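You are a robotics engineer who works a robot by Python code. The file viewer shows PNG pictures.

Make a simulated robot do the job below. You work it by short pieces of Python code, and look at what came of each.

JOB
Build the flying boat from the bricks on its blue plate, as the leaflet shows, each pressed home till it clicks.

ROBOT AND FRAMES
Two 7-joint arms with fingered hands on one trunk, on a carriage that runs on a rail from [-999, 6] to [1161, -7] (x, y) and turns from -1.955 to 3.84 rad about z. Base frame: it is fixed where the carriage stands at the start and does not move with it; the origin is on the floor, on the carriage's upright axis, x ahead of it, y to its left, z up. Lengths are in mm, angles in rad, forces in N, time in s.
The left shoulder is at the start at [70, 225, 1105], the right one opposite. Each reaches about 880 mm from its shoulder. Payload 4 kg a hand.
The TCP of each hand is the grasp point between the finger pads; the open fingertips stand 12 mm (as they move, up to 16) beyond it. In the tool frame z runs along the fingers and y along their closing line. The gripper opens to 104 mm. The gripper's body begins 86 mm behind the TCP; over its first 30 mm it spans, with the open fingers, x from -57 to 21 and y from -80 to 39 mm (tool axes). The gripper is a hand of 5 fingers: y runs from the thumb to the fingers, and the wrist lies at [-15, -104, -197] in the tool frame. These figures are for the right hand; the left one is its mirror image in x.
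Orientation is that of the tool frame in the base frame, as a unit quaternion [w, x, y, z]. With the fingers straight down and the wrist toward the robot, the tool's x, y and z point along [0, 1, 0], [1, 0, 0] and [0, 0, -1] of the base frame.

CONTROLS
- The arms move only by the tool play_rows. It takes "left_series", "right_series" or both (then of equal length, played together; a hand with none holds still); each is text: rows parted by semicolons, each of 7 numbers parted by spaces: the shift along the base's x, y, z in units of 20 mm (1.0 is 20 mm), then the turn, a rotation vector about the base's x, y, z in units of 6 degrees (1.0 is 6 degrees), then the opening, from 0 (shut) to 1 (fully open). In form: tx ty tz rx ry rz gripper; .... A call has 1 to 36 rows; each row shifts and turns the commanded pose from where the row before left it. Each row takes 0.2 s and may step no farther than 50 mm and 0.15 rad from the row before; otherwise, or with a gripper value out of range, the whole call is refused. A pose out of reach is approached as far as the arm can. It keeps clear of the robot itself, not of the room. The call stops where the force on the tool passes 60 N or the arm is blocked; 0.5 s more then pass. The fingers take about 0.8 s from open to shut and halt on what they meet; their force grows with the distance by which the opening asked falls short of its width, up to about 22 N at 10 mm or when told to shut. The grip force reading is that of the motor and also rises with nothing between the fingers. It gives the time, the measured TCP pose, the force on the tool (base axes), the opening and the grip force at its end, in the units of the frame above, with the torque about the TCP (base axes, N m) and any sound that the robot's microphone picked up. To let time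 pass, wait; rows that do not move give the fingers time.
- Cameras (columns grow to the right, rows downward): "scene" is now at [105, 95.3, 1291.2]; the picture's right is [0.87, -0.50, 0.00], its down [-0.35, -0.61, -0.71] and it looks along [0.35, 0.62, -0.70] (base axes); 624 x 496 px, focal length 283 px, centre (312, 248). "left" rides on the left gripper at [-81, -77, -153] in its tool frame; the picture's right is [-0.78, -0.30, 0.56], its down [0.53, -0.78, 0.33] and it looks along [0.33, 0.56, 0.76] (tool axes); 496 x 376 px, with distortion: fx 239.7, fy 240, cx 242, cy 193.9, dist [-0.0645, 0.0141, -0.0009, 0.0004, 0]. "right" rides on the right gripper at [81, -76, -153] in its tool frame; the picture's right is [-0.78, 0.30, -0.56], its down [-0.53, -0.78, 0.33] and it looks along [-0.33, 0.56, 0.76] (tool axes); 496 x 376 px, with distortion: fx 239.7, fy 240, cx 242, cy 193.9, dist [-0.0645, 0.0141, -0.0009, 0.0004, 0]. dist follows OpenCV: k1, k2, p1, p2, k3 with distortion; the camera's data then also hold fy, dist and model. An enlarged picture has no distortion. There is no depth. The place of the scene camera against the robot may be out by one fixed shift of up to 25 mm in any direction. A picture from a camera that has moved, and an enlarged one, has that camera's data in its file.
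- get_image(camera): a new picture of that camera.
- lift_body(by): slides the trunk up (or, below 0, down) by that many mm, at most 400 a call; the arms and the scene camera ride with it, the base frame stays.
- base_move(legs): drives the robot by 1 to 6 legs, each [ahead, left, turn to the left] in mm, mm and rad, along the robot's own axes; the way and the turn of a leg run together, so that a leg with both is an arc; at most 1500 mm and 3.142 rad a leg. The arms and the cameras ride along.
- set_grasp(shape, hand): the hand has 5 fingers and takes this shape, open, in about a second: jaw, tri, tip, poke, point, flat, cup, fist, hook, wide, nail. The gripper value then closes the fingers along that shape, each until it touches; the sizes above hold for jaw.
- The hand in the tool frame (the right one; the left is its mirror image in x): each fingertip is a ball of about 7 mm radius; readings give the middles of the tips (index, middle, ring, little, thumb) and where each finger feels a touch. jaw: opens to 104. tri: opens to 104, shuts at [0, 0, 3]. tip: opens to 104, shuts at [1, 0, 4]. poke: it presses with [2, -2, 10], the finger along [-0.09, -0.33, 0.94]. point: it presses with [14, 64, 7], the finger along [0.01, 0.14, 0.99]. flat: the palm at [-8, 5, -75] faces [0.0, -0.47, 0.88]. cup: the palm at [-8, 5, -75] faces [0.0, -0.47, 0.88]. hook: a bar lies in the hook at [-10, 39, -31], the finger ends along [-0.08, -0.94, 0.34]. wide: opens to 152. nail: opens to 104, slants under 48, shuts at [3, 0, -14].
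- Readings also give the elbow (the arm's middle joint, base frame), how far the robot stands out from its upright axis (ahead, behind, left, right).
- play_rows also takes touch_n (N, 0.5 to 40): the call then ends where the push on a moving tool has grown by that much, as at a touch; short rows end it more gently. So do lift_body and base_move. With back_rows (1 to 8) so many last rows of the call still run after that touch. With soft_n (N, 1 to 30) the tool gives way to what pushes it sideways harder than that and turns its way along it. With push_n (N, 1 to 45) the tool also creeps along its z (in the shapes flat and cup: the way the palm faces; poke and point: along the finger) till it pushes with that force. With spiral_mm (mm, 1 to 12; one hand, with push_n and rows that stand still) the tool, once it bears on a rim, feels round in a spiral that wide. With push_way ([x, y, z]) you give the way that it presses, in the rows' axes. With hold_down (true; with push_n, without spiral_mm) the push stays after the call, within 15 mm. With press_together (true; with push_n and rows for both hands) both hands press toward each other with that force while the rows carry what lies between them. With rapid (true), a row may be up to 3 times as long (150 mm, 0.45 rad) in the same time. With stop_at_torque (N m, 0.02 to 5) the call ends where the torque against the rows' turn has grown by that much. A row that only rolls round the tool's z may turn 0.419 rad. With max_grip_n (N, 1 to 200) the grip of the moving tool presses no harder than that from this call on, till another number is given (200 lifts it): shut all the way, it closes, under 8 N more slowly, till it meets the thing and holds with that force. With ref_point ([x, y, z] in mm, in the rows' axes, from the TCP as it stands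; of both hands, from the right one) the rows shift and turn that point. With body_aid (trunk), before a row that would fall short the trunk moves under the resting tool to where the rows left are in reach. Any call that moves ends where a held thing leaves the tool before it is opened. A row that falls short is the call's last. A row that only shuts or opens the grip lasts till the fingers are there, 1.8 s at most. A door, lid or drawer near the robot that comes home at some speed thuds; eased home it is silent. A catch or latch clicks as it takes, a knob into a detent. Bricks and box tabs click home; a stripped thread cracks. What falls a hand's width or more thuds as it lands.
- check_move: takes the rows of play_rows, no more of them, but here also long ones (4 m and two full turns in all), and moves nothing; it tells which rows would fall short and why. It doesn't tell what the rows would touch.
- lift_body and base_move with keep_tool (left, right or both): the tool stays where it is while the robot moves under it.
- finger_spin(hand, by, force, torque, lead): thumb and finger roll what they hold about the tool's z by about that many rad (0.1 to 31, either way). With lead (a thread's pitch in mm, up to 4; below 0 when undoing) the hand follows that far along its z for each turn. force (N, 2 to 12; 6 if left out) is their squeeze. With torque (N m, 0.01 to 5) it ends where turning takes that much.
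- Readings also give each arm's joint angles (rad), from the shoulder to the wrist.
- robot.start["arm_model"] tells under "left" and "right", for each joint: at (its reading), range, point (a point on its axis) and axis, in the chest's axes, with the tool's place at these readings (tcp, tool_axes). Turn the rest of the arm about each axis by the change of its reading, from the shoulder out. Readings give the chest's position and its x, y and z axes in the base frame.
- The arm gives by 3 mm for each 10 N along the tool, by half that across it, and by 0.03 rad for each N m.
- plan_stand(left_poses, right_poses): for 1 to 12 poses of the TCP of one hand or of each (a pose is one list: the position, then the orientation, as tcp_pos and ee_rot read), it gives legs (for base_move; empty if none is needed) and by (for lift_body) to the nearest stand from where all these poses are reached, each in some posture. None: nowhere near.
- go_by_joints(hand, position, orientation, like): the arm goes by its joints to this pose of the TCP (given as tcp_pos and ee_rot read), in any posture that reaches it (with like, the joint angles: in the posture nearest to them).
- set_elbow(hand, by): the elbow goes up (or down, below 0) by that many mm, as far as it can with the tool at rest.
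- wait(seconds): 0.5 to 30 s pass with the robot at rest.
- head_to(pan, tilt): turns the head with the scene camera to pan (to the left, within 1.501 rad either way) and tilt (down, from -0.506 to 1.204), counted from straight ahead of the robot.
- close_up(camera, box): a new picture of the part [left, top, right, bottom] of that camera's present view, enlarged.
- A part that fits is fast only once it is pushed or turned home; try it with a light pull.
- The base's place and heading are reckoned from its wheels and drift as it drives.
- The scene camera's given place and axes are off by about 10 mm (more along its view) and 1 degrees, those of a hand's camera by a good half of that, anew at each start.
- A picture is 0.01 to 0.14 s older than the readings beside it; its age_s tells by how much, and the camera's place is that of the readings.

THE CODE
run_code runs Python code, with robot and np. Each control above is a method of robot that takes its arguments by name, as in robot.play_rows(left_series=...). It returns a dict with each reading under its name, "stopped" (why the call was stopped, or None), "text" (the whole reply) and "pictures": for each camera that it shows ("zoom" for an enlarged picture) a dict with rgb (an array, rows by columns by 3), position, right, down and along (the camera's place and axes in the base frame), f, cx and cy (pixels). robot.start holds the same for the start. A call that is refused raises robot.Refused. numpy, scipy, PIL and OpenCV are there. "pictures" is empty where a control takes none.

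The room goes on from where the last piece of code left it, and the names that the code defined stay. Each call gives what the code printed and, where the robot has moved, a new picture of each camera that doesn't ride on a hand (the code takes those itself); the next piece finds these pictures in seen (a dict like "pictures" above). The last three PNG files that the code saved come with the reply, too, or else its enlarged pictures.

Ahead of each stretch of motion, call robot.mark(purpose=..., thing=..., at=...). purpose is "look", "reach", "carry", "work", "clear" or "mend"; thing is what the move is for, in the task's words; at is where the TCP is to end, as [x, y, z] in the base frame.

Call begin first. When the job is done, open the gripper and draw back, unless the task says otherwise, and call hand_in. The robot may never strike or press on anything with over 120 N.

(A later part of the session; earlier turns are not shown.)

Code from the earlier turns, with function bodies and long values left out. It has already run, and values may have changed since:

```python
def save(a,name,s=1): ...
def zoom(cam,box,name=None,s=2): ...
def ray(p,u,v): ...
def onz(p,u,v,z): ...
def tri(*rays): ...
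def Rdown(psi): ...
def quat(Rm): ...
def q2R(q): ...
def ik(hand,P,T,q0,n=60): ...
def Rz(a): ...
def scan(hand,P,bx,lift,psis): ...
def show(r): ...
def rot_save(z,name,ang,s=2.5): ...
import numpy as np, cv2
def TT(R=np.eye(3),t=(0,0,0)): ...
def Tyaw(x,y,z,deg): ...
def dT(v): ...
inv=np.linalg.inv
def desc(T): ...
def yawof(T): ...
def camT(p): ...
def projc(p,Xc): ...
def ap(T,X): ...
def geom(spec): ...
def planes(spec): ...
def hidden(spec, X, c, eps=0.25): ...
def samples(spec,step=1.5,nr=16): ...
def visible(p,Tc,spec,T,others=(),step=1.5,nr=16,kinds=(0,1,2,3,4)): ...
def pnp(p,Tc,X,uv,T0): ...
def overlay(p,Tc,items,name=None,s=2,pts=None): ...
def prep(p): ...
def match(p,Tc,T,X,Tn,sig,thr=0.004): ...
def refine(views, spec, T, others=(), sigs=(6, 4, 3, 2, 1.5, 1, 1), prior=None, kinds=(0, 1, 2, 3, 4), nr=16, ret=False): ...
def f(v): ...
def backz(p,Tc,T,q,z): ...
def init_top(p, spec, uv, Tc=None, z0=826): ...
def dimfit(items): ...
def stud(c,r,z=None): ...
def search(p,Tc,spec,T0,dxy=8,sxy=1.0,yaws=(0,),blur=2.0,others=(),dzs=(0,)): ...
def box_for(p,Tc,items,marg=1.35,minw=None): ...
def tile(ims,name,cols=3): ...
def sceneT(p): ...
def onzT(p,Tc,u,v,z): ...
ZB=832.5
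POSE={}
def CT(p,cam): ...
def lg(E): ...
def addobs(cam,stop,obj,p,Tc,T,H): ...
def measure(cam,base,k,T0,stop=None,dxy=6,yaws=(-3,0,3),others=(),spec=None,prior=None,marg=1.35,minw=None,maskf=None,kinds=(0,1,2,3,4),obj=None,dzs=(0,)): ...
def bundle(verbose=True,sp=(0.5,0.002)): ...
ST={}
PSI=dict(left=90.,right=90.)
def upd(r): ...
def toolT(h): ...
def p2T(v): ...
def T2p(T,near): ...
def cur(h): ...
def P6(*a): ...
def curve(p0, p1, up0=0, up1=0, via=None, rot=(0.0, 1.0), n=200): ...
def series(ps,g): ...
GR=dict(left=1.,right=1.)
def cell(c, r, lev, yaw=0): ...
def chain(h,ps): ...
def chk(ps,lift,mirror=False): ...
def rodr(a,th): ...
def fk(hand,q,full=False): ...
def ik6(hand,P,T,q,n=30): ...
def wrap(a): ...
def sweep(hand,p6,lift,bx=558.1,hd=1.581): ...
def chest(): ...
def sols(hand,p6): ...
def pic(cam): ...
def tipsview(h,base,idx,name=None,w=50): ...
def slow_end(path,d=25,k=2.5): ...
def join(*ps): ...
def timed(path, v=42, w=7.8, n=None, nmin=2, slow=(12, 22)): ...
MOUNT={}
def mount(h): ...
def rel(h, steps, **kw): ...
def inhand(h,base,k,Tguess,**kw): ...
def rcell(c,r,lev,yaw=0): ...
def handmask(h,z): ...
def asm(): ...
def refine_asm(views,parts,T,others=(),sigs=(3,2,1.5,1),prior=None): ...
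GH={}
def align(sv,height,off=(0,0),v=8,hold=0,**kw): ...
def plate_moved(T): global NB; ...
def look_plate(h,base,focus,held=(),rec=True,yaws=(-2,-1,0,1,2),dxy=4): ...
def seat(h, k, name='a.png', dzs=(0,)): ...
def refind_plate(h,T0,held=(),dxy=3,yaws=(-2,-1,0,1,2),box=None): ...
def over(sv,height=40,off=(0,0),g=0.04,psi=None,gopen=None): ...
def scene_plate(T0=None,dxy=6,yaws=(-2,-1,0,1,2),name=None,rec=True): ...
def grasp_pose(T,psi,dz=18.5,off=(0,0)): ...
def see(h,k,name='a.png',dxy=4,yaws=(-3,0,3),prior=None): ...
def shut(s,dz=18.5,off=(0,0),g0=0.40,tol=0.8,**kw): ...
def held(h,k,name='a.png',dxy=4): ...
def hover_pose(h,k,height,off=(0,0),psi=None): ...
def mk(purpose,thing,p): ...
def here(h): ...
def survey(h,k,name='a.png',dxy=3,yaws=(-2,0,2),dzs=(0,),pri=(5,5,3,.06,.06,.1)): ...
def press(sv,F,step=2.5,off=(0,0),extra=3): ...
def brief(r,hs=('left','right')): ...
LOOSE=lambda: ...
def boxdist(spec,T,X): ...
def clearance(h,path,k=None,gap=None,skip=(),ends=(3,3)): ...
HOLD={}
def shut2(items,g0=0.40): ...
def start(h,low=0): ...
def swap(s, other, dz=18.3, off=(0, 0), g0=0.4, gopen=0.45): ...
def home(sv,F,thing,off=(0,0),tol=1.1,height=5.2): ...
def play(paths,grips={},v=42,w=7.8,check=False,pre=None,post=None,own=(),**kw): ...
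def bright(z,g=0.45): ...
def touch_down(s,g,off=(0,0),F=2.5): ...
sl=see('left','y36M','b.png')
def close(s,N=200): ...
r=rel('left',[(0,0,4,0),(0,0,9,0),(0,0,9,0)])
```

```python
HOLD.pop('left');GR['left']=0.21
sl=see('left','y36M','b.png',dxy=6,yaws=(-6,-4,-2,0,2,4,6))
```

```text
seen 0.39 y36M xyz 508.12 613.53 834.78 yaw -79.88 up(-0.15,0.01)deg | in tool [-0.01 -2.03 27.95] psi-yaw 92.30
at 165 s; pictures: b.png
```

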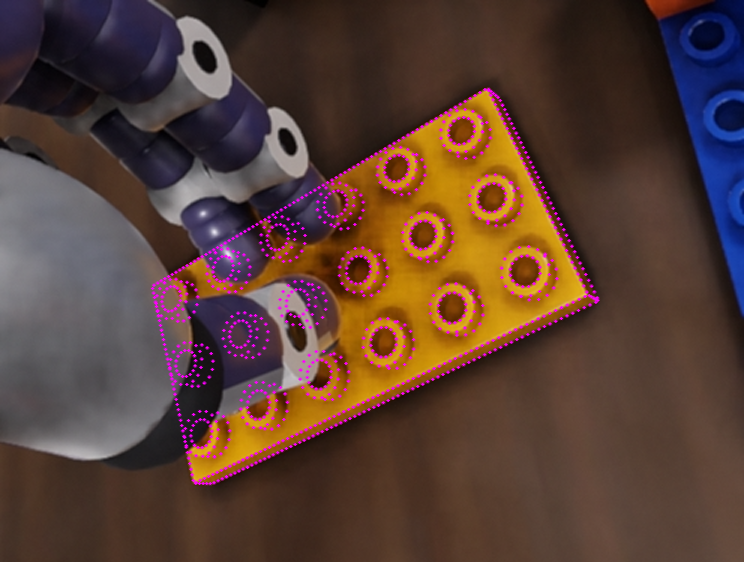

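```python
POSE['y36M']=Tyaw(sl['T'][0,3],sl['T'][1,3],ZB,yawof(sl['T']))
a=T2p(sl['Tt'],PSI['left']);b=grasp_pose(sl['T'],a[3],10.5,(0,1.0));mk('mend','yellow 3x6 plate',b)
r=brief(robot.play_rows(left_series=series([a,a,a+(b-a)*[1,1,.35,1,1,1],a+(b-a)*[1,1,.75,1,1,1],b],0.57)),['left']);GR['left']=0.57
r=rel('left',[(0,0,0,0.57)]*3+[(0,0,0,0.0)],push_n=5,max_grip_n=12);print(r['left_fingertips'])
GH['left']=inv(p2T(b-[0,0,2,0,0,0]))@sl['T'];HOLD['left']='y36M'
sc=held('left','y36M','b.png')
```

```text
t 167.1 | stopped:  | heard: None {}
  left [507.3  614.4  844.2   10.39   0.22   0.26] F [-0.2, 0.3, -0.2] M [0.01, -0.02, 0.03] w 59.0 gf 0.1 q [ 1.01  0.33 -1.27  0.98  1.62 -0.94 -1.01] 
t 168.4 | stopped:  | heard: None {}
  left [509.9  614.5  843.5   10.46   0.23   0.1 ] F [-0.2, -0.8, 5.2] M [-0.01, 0.02, 0.0] w 48.8 gf 0.1 q [ 1.01  0.32 -1.27  0.97  1.62 -0.94 -1.01] [[-13.2, 32.8, 12.2], None, None, None, [-2.8, -38.0, 11.8]]
[[-8.5, 31.1, 3.9], [9.6, 26.9, 4.6], [24.1, -7.5, -54.7], [36.7, -8.8, -62.4], [-0.1, -33.8, 3.7]]
held 0.46 [-0.3  -3.24  9.5 ] moved [ 0.3  -2.24 -0.99] [-0.16 -0.17  0.27]
at 168 s; pictures: scene, b.png
```

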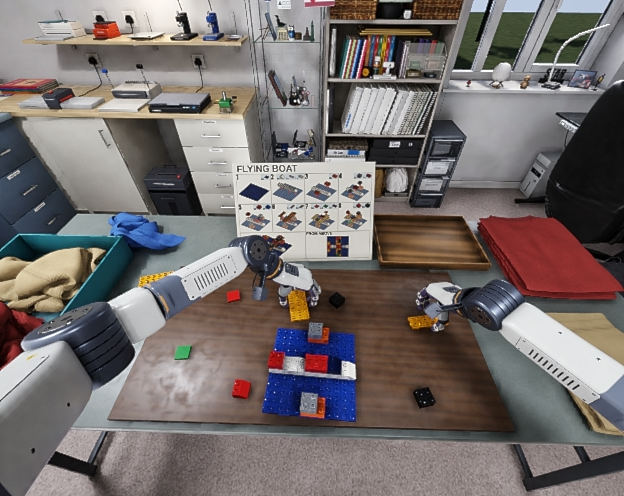

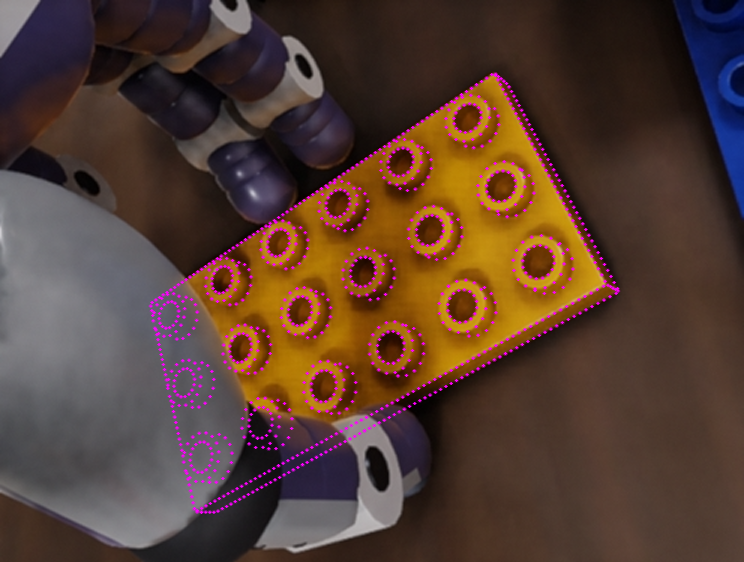

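```python
HOLD.pop('left')
mk('mend','yellow 3x6 plate',[509,614,870])
r=rel('left',[(0,0,3,0.56),(0,0,12,0.7),(0,0,14,0.9)])
r=brief(robot.set_grasp(shape='nail',hand='left'),['left']);print(r['left_fingertips']);GR['left']=1.
r=rel('left',[(0,0,0,0.55)]);print(r['left_fingertips'])
POSE['y36M']=Tyaw(508,613.5,ZB,-79.7)
sl=see('left','y36M','b.png',dxy=5)
z=zoom('left',[150,150,350,340],'a.png')
```

```text
t 169.6 | stopped:  | heard: None {}
  left [507.8  614.8  869.3   10.39   0.22   0.26] F [0.9, 0.0, -0.1] M [-0.01, 0.02, 0.01] w 94.9 gf 0.0 q [ 1.04  0.35 -1.26  1.04  1.6  -0.97 -0.95] 
t 170.5 | stopped:  | heard: None {}
  left [507.7  614.7  869.1   10.39   0.22   0.26] F [-0.5, -0.1, 0.4] M [0.03, -0.01, 0.02] w 98.9 gf 0.0 q [ 1.04  0.35 -1.26  1.04  1.6  -0.97 -0.95] 
[[-0.6, 58.3, 2.1], [8.9, -3.8, -46.1], [24.1, -7.5, -54.7], [36.7, -8.8, -62.4], [0.0, -59.6, 2.3]]
t 171.8 | stopped:  | heard: None {}
  left [507.7  614.7  869.1   10.39   0.22   0.26] F [-0.1, 0.0, 0.0] M [-0.01, -0.01, 0.0] w 58.7 gf 0.0 q [ 1.04  0.35 -1.26  1.04  1.6  -0.97 -0.95] 
[[-0.5, 30.2, -6.3], [8.9, -3.3, -49.3], [25.0, -7.3, -56.7], [36.1, -7.9, -63.5], [-0.4, -30.6, -7.1]]
seen 0.52 y36M xyz 505.92 612.05 834.45 yaw -79.12 up(-0.18,-0.09)deg | in tool [-0.34 -1.92 34.89] psi-yaw 89.49
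at 172 s; pictures: scene, b.png, a.png
```

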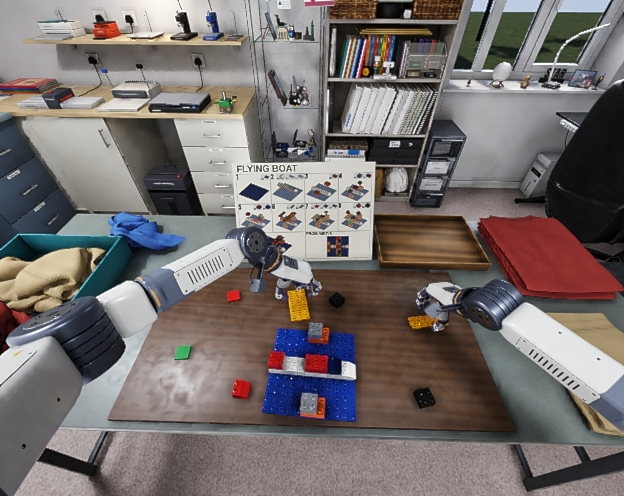

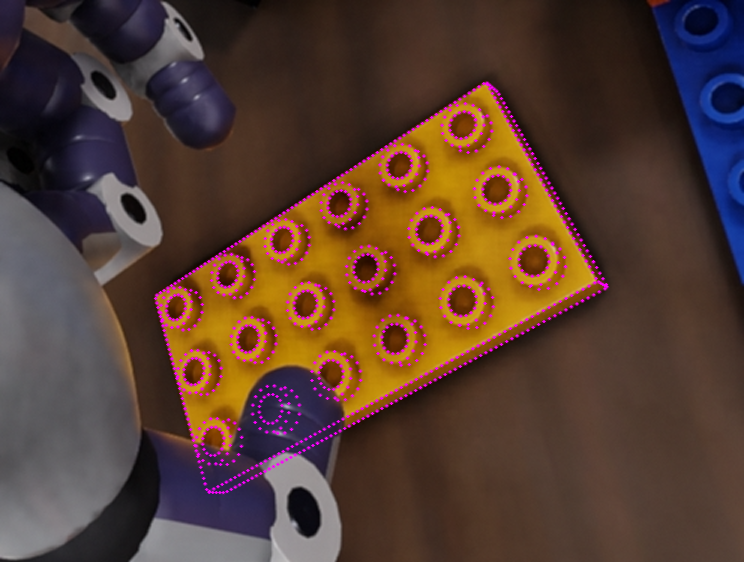

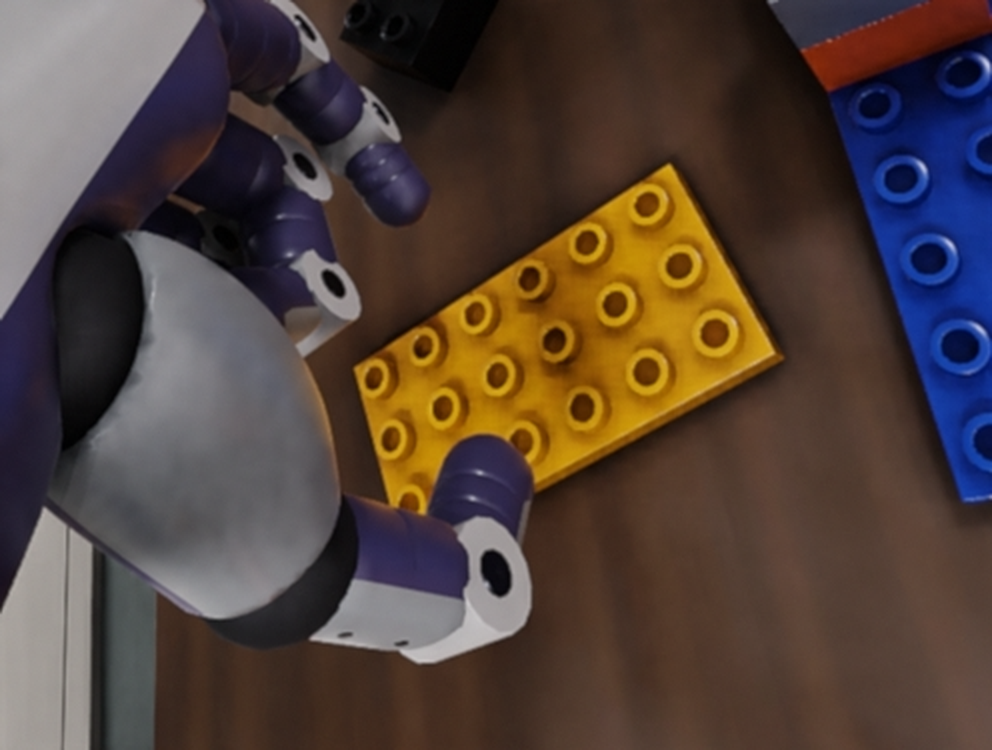

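```python
def tipsview(h,idx,name=None,w=45,dz=2.5):
    base=pic(h);Tc=CT(base,h);Tt=camT(base)@inv(MOUNT[h]);ims=[]
    for i in idx:
        P=ap(Tt,[np.array(ST[h+'_fingertips'][i])-[0,0,dz]]);u,v=projc(base,ap(inv(Tc),P))[0]
        z=zoom(h,[max(u-w,0),min(v-w*.76,376-w*1.52),u+w,min(v+w*.76,376)]);Xc=ap(inv(CT(z,h)),P)[0];n=Xc/np.linalg.norm(Xc);a=np.cross(n,[0,0,1.]);a/=np.linalg.norm(a);b=np.cross(n,a)
        im=cv2.resize(bright(z,.6)['rgb'],None,fx=1.5,fy=1.5,interpolation=cv2.INTER_CUBIC)
        for t in np.linspace(0,6.28,40):
            q=projc(z,(Xc+7*(np.cos(t)*a+np.sin(t)*b))[None])[0]*1.5;cv2.circle(im,(int(q[0]),int(q[1])),1,(0,255,0),-1)
        for ax,col in zip(np.eye(3),[(255,0,0),(0,255,0),(0,128,255)]):
            q=projc(z,ap(inv(CT(z,h)),[P[0],P[0]+5*Tt[:3,:3]@ax]))*1.5;cv2.line(im,tuple(q[0].astype(int).tolist()),tuple(q[1].astype(int).tolist()),col,1)
        ims.append(im)
    tile(ims,name or 'a.png',2)
tipsview('left',[0,4],'a.png')
z=zoom('scene',[255,265,335,325],'b.png')
```

```text
at 172 s; pictures: a.png, b.png
```

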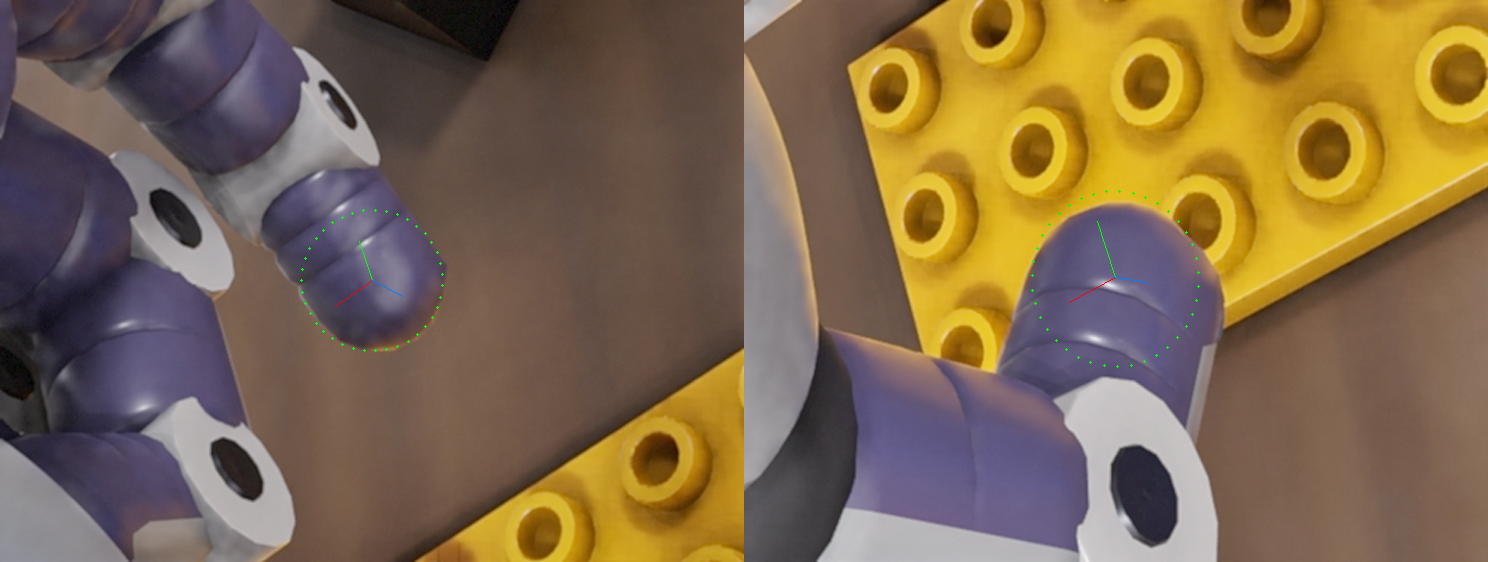

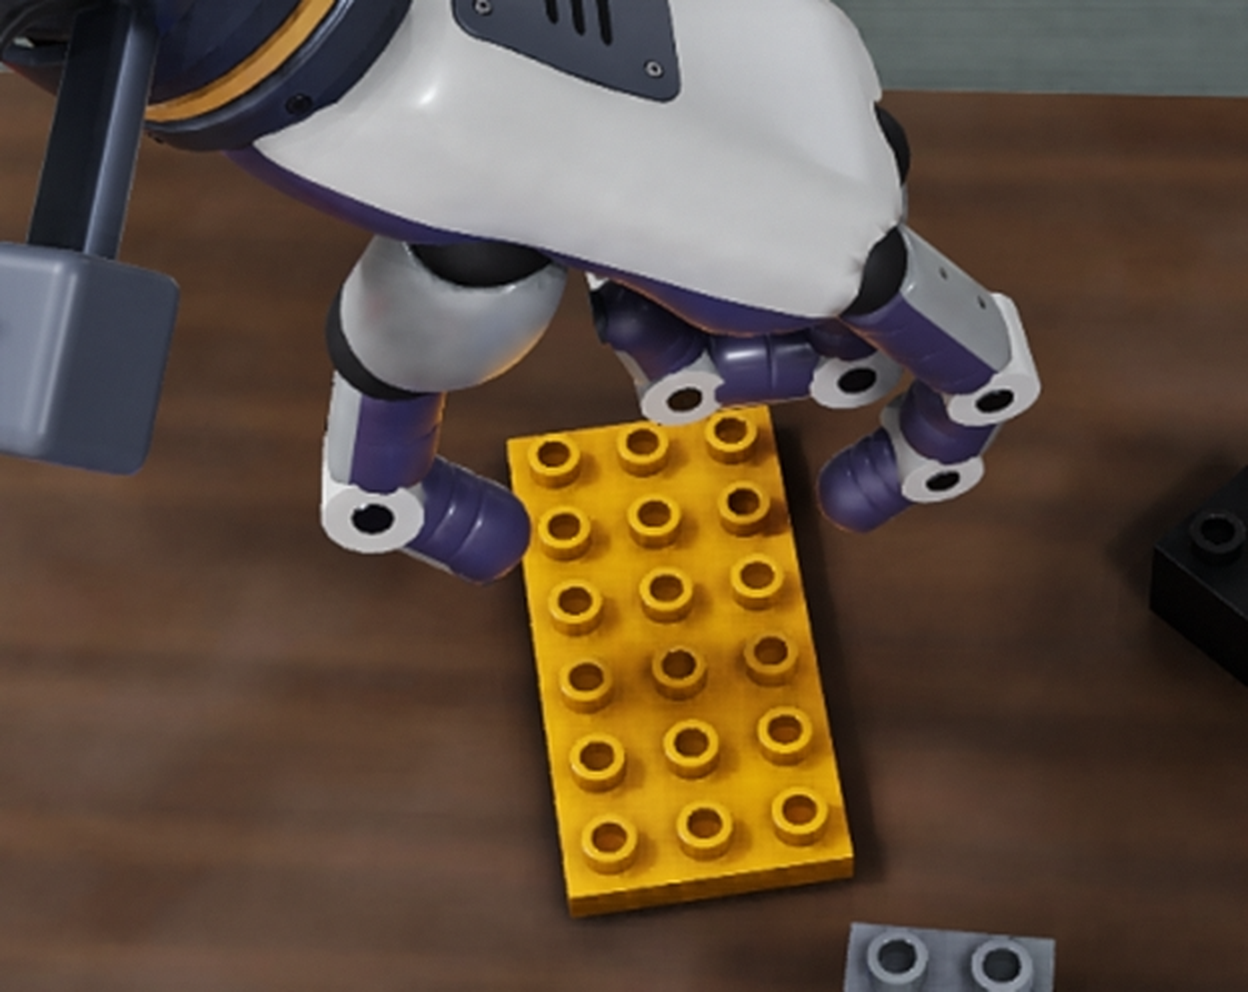

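```python
a=T2p(sl['Tt'],PSI['left']);b=grasp_pose(sl['T'],a[3],4.0,(0,0));print(b-a)
r=brief(robot.play_rows(left_series=series([a,a+(b-a)*[.5,.5,.15,.5,.5,.5],a+(b-a)*[1,1,.45,1,1,1],a+(b-a)*[1,1,.8,1,1,1],b],0.63)),['left']);GR['left']=0.63;print(r['left_fingertips'])
r=rel('left',[(0,0,0,0.63)]*4,push_n=4);print(r['left_fingertips'])
sl=see('left','y36M','b.png',dxy=5)
z=zoom('scene',[255,265,335,325],'a.png')
```

```text
[ -1.87  -0.53 -30.89   0.51  -0.25  -0.07]
t 173.2 | stopped:  | heard: None {}
  left [508.   614.2  839.8   10.55  -0.26   0.22] F [-0.7, -1.4, 5.4] M [-0.04, 0.12, 0.0] w 65.1 gf 0.0 q [ 1.    0.31 -1.25  0.95  1.61 -0.96 -1.02] [[-2.8, 42.2, 7.2], None, None, None, [3.3, -41.5, 7.6]]
[[-0.5, 39.5, -0.6], [8.4, -2.9, -46.4], [25.1, -6.9, -55.8], [36.5, -7.7, -62.0], [-1.6, -40.8, -2.2]]
t 174.2 | stopped:  | heard: None {}
  left [507.9  614.1  840.3   10.71  -0.18   0.15] F [0.0, -1.7, 5.3] M [0.02, 0.02, 0.06] w 66.1 gf 0.0 q [ 1.    0.32 -1.25  0.96  1.61 -0.96 -1.02] [[-3.0, 42.1, 7.5], None, None, None, [6.0, -41.9, 8.5]]
[[1.0, 39.6, -0.6], [8.4, -2.9, -46.4], [25.1, -6.9, -55.8], [36.5, -7.7, -62.0], [0.8, -41.3, -1.1]]
seen 0.46 y36M xyz 506.67 612.64 833.81 yaw -79.06 up(-0.22,0.02)deg | in tool [ 0.38 -0.76  5.8 ] psi-yaw 89.66
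at 174 s; pictures: scene, b.png, a.png
```

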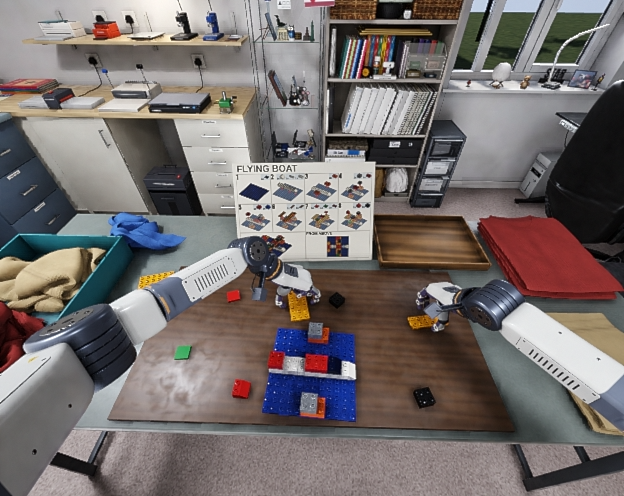

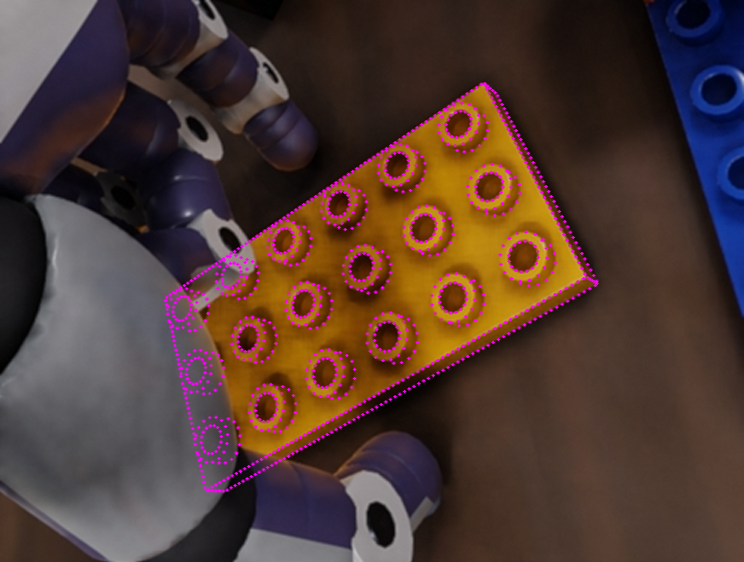

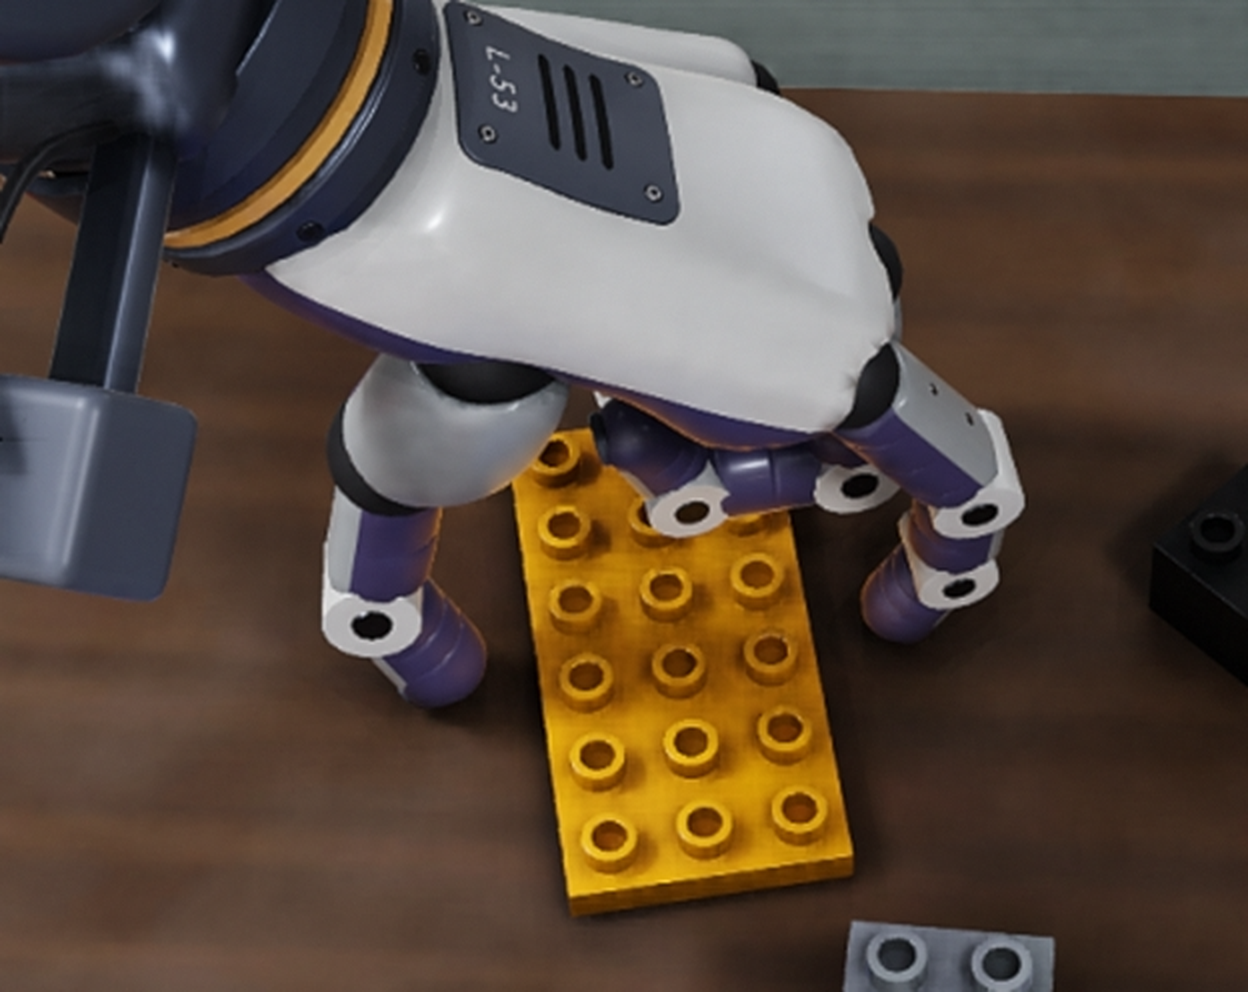

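```python
r=rel('left',[(0,0,-1.5,0.595),(0,0,-1.5,0.56),(0,0,0,0.56),(0,0,0,0.56),(0,0,0,0.0)],push_n=3,max_grip_n=6);print(r['left_fingertips'])
GH['left']=TT(t=(0,0,-4))@inv(sl['Tt'])@sl['T'];HOLD['left']='y36M'
sc=held('left','y36M','b.png')
z=zoom('scene',[265,275,325,325],'a.png')
```

```text
t 180.2 | stopped:  | heard: None {}
  left [507.5  613.2  837.8   10.55  -0.16  -0.01] F [1.3, -0.3, 1.5] M [0.02, -0.04, -0.01] w 63.6 gf 5.9 q [ 1.    0.32 -1.25  0.96  1.61 -0.95 -1.02] [[-3.5, 31.9, 5.3], None, None, None, None]
[[0.3, 32.6, -1.8], [8.6, -1.4, -58.2], [25.0, -3.3, -65.8], [36.7, -5.4, -70.3], [0.1, -31.9, -3.3]]
held 0.44 [ 0.86 -0.62  4.02] moved [-0.47  0.13 -2.22] [-0.25  0.04  0.01]
at 183 s; pictures: scene, b.png, a.png
```

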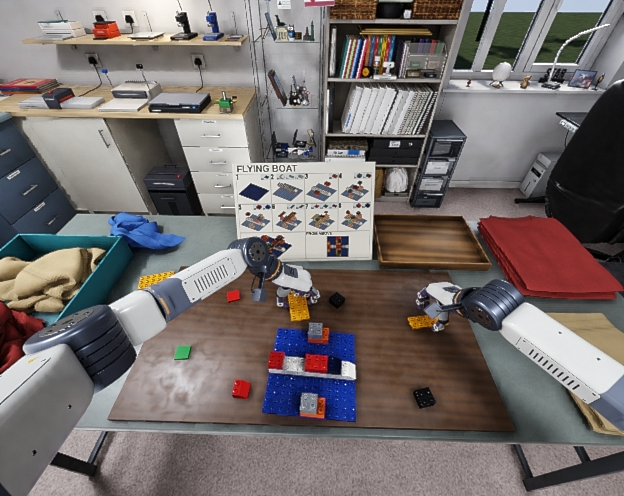

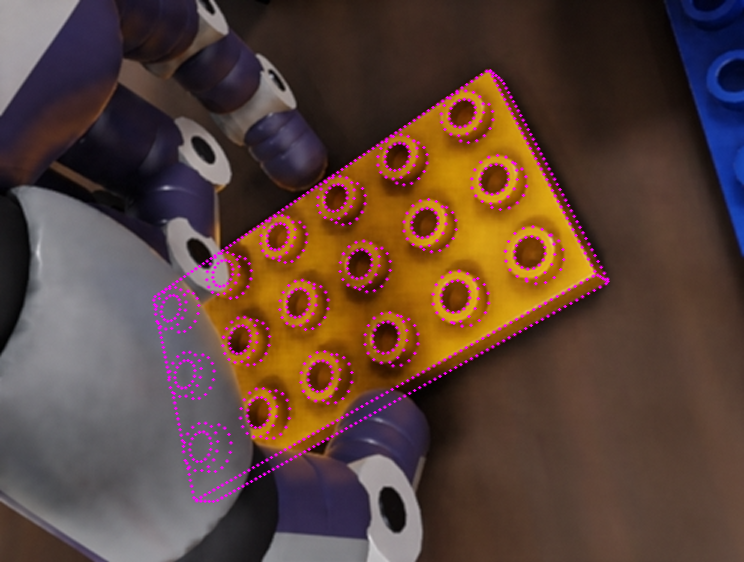

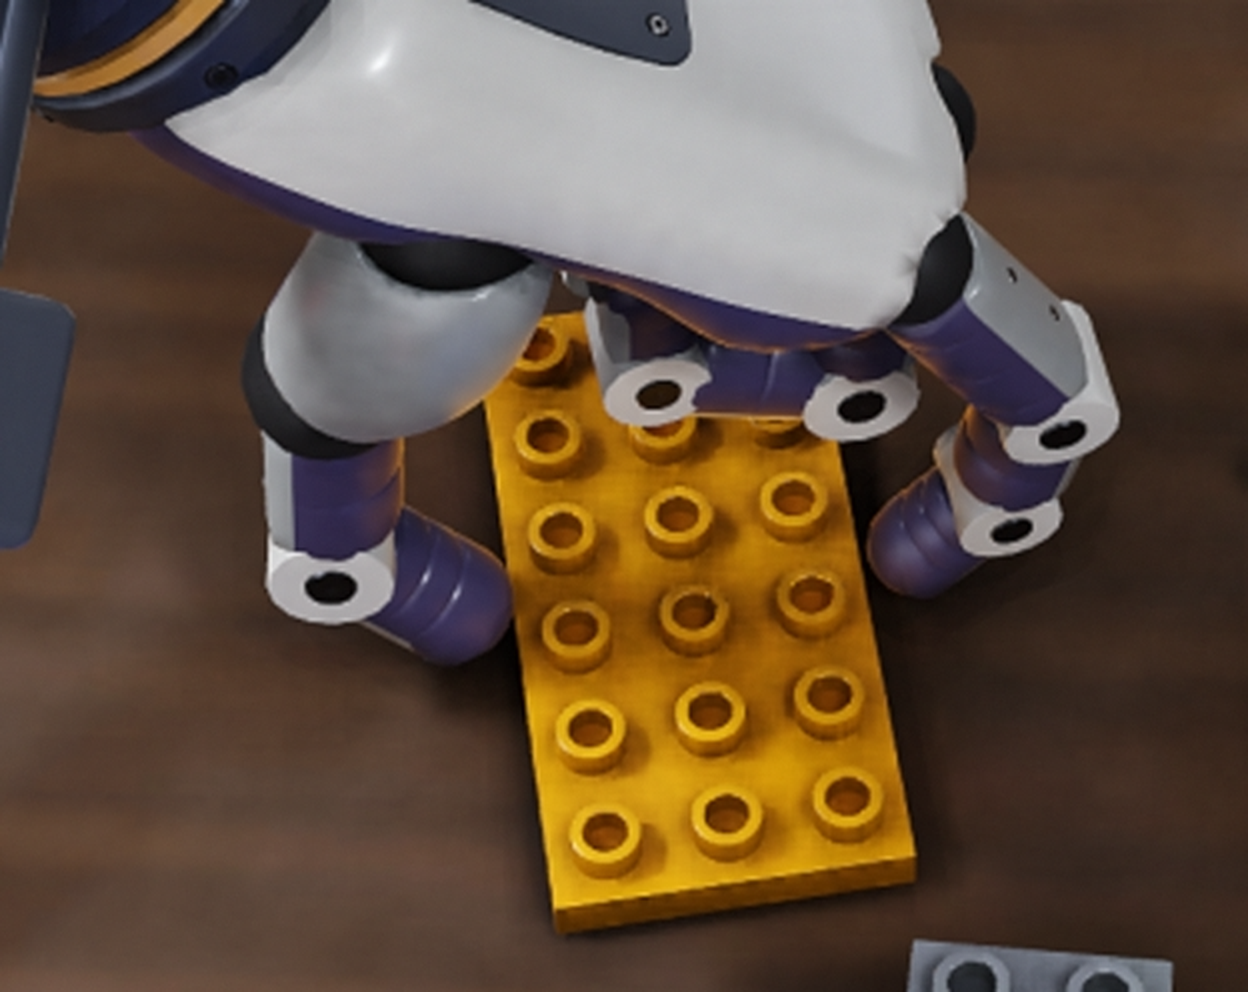

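```python
r=brief(robot.wait(seconds=0.5),['left']);print(r['left_fingertips'])
```

```text
t 185.3 | stopped:  | heard: None {}
  left [507.5  613.2  837.8   10.71  -0.16  -0.02] F [1.0, 0.6, 1.4] M [0.0, -0.08, -0.02] w 63.6 gf 6.1 q [ 1.    0.32 -1.25  0.96  1.61 -0.95 -1.02] [[-2.5, 31.4, 5.5], None, None, None, None]
[[0.3, 32.6, -1.8], [8.6, -1.4, -58.2], [25.0, -3.3, -65.8], [36.7, -5.4, -70.3], [0.1, -31.9, -3.3]]
at 186 s; pictures: scene
```

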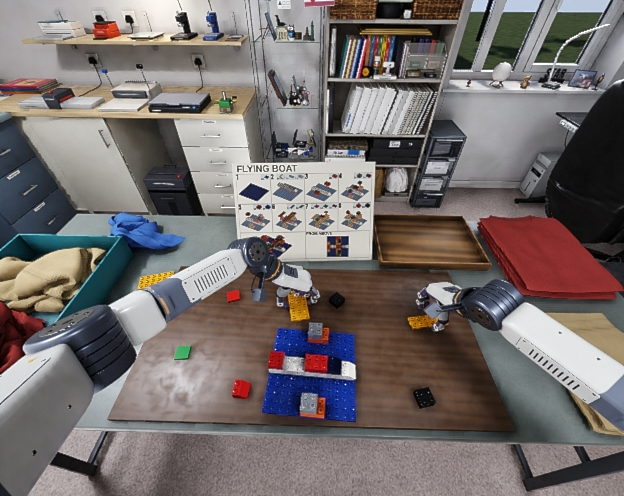

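```python
r=rel('left',[(0,0,0,0.0)]*3,push_n=2,max_grip_n=9);print(r['left_fingertips'])
sc=held('left','y36M','b.png')
z=zoom('scene',[265,275,325,325],'a.png')
```

```text
t 188.8 | stopped:  | heard: None {}
  left [506.4  613.   837.2   10.71  -0.25   0.06] F [0.6, 1.5, 1.6] M [-0.03, 0.0, 0.01] w 62.4 gf 8.8 q [ 1.    0.32 -1.25  0.95  1.61 -0.95 -1.03] [[-4.9, 29.1, 3.6], None, None, None, [3.7, -29.5, 4.7]]
[[-1.5, 30.5, -2.7], [8.9, -3.7, -54.8], [25.2, -5.2, -63.4], [36.0, -6.2, -68.4], [0.1, -31.9, -3.3]]
held 0.44 [ 0.41 -0.44  2.97] moved [0.45 0.18 1.05] [ 0.08  0.11 -0.2 ]
at 189 s; pictures: scene, b.png, a.png
```

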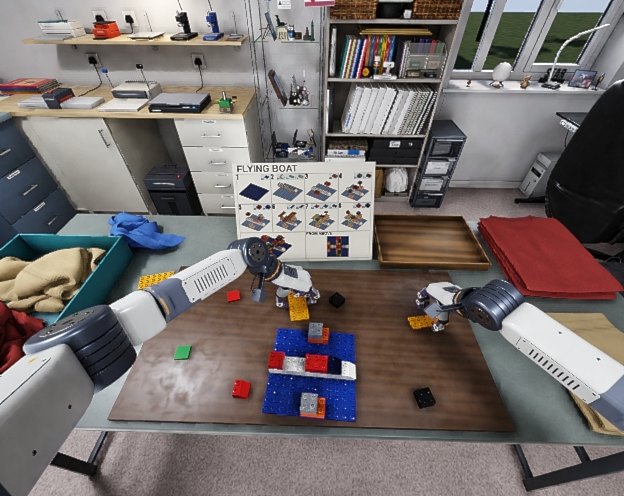

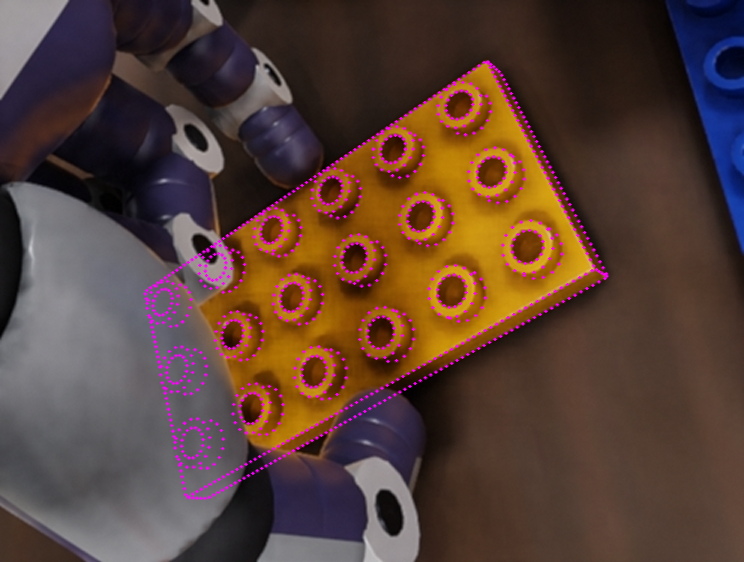

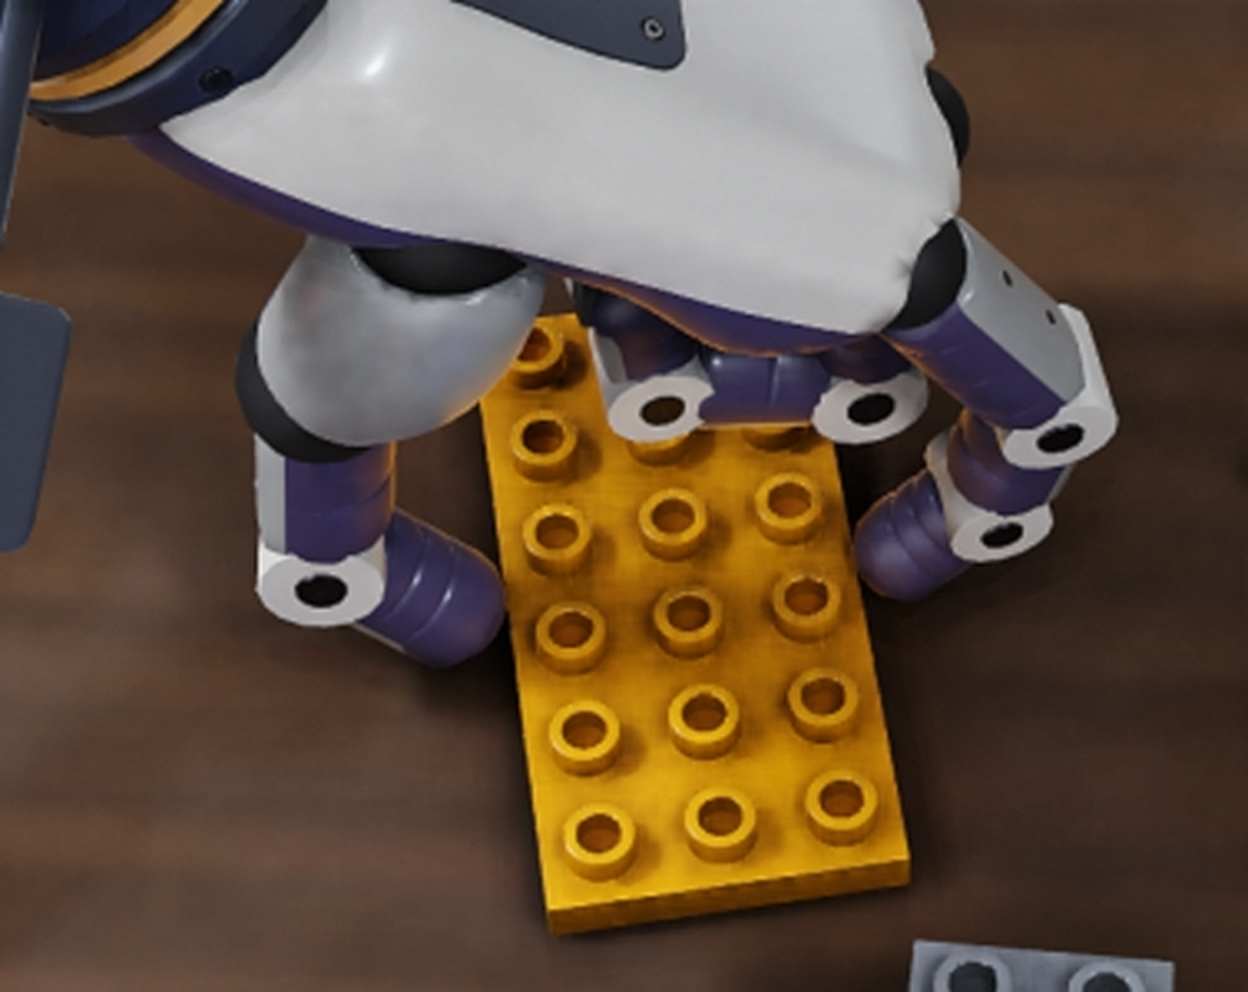

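```python
mk('carry','yellow 3x6 plate',[561,485,890])
r=rel('left',[(0,0,0.7,0),(0,0,0.7,0),(0,0,1,0),(0,0,3,0),(0,0,7,0)]);print(r['left_fingertips'])
sc=held('left','y36M','b.png')
z=zoom('scene',[265,275,325,325],'a.png')
```

```text
t 190.0 | stopped: stopped in row 4 (left hand): the held thing left the tool; the commanded pose is now the  | heard: None {}
  left [507.3  613.3  837.6   10.71  -0.25   0.06] F [0.6, -0.2, 0.8] M [0.0, -0.01, 0.0] w 60.6 gf 8.3 q [ 1.    0.32 -1.25  0.96  1.61 -0.95 -1.02] 
[[-1.4, 27.7, -5.0], [8.2, -3.3, -56.7], [25.4, -5.2, -63.8], [35.7, -6.7, -69.8], [-0.3, -29.0, -5.8]]
held 0.43 [ 0.72 -0.85  3.89] moved [-0.31 -0.41 -0.92] [ 0.06 -0.08 -0.05]
at 190 s; pictures: scene, b.png, a.png
```

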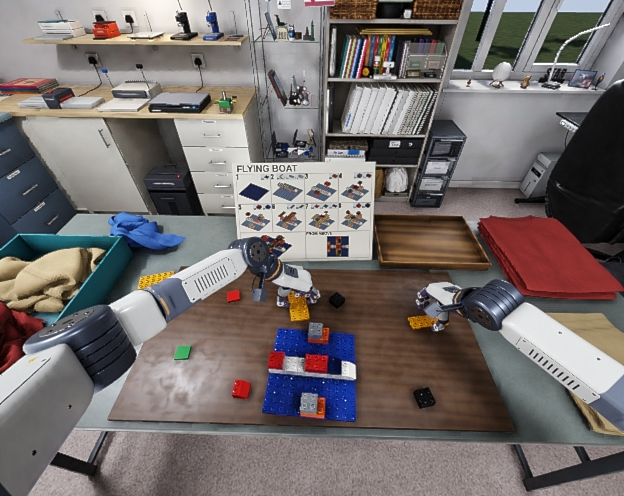

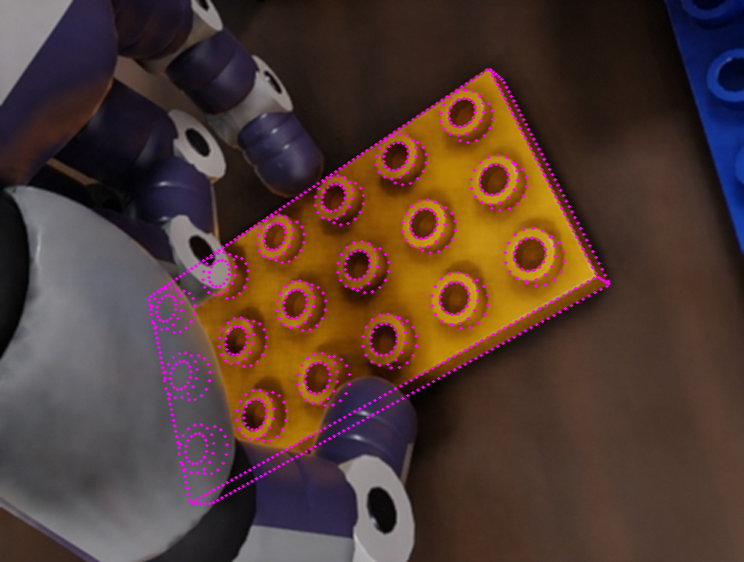

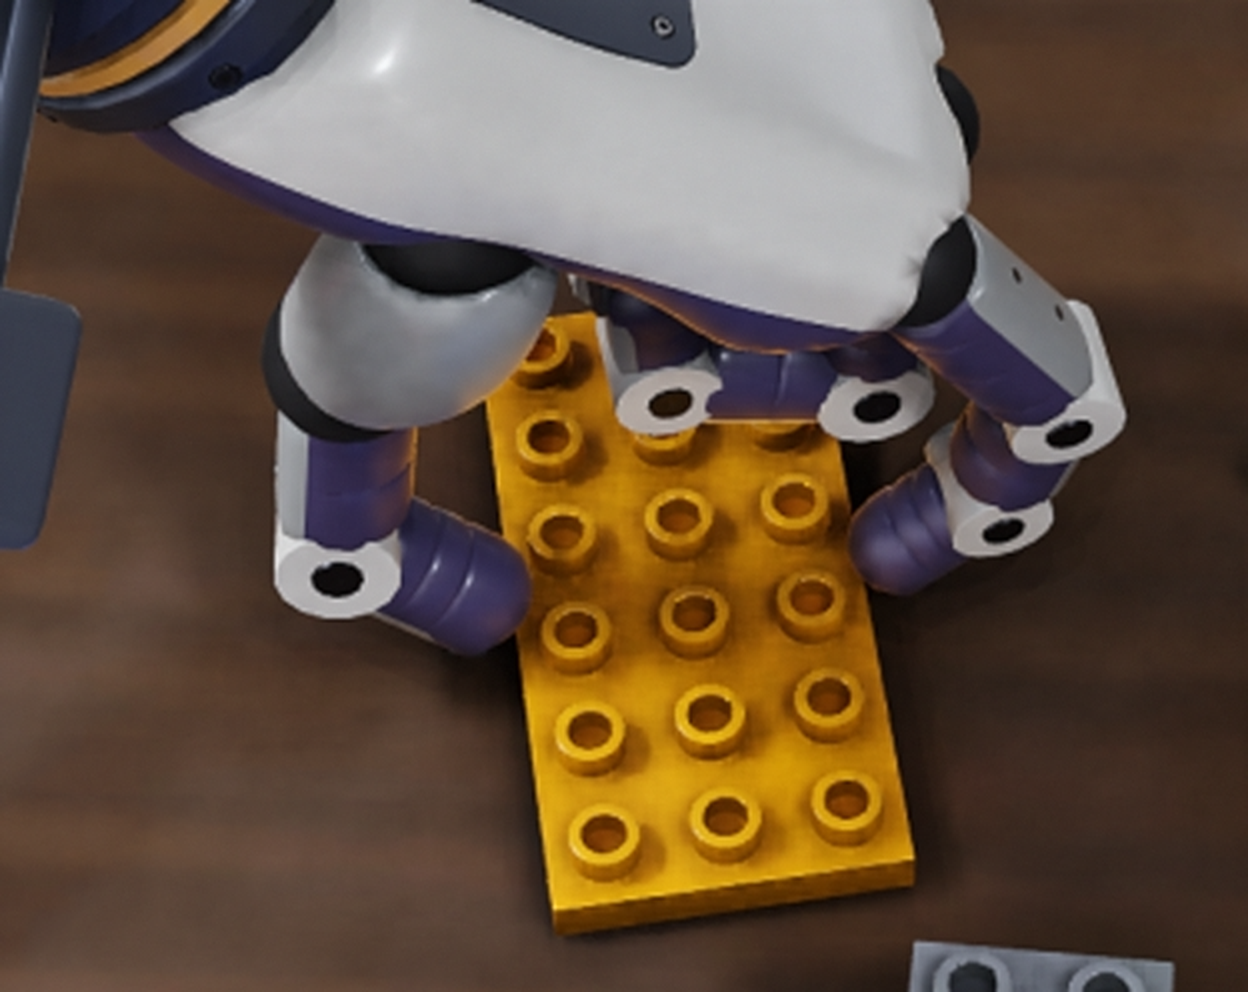

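```python
HOLD.pop('left')
mk('mend','yellow 3x6 plate',[507,613,860])
r=rel('left',[(0,0,5,0.62),(0,0,11,0.75),(0,0,9,0.9)],max_grip_n=200)
r=brief(robot.set_grasp(shape='tri',hand='left'),['left']);GR['left']=1.
POSE['y36M']=Tyaw(506.5,612.5,ZB,-79.2)
sl=see('left','y36M',None,dxy=4)
def flat_pose(T,psi,dz,tilt=1.6,yoff=-1.2,off=(0,0)):
    b=grasp_pose(T,psi,dz,off);u=np.array([np.cos(np.radians(b[3])),np.sin(np.radians(b[3]))])
    b[:2]-=u*yoff;b[4:]=tilt*np.array([u[1],-u[0]]);return b     # thumb side down
a=T2p(sl['Tt'],PSI['left']);b=flat_pose(sl['T'],a[3],17);print(b,ap(p2T(b),[(0,-31,3),(0,31,3)]))
r=brief(robot.play_rows(left_series=series([a,a+(b-a)*.3,a+(b-a)*.7,b],[0.8,0.62,0.53])),['left']);GR['left']=0.53;print(r['left_fingertips'])
sl=see('left','y36M','b.png')
```

```text
t 191.1 | stopped:  | heard: None {}
  left [507.3  611.6  862.4   10.71  -0.25   0.06] F [0.4, 0.2, 0.4] M [0.0, 0.04, 0.02] w 90.4 gf 0.1 q [ 1.02  0.35 -1.25  1.03  1.6  -0.98 -0.96] 
t 192.0 | stopped:  | heard: None {}
  left [507.4  611.6  862.3   10.71  -0.25   0.06] F [0.5, 0.4, 0.5] M [-0.06, 0.03, 0.03] w 99.6 gf 0.0 q [ 1.02  0.35 -1.25  1.03  1.6  -0.98 -0.96] 
seen 0.53 y36M xyz 507.18 613.24 834.01 yaw -79.70 up(-0.16,0.04)deg | in tool [ 0.98 -0.07 28.19] psi-yaw 90.17
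[508.36 613.45 851.01  10.3    0.29  -1.57] [[477.95 607.93 847.15]
 [538.93 619.01 848.88]]
t 193.2 | stopped:  | heard: None {}
  left [508.4  613.9  852.1   10.55   0.33  -1.76] F [-0.4, -0.2, 0.4] M [0.03, -0.02, 0.02] w 55.9 gf 0.0 q [ 1.    0.34 -1.23  1.    1.61 -0.96 -1.01] 
[[-7.2, 35.6, 4.0], [8.7, 34.5, 3.4], [24.9, -6.9, -56.5], [37.2, -8.4, -61.6], [-0.2, -35.4, 3.6]]
seen 0.48 y36M xyz 506.64 613.74 834.57 yaw -79.68 up(-0.07,-0.02)deg | in tool [ 0.52 -2.02 17.25] psi-yaw 90.20
at 193 s; pictures: scene, b.png
```

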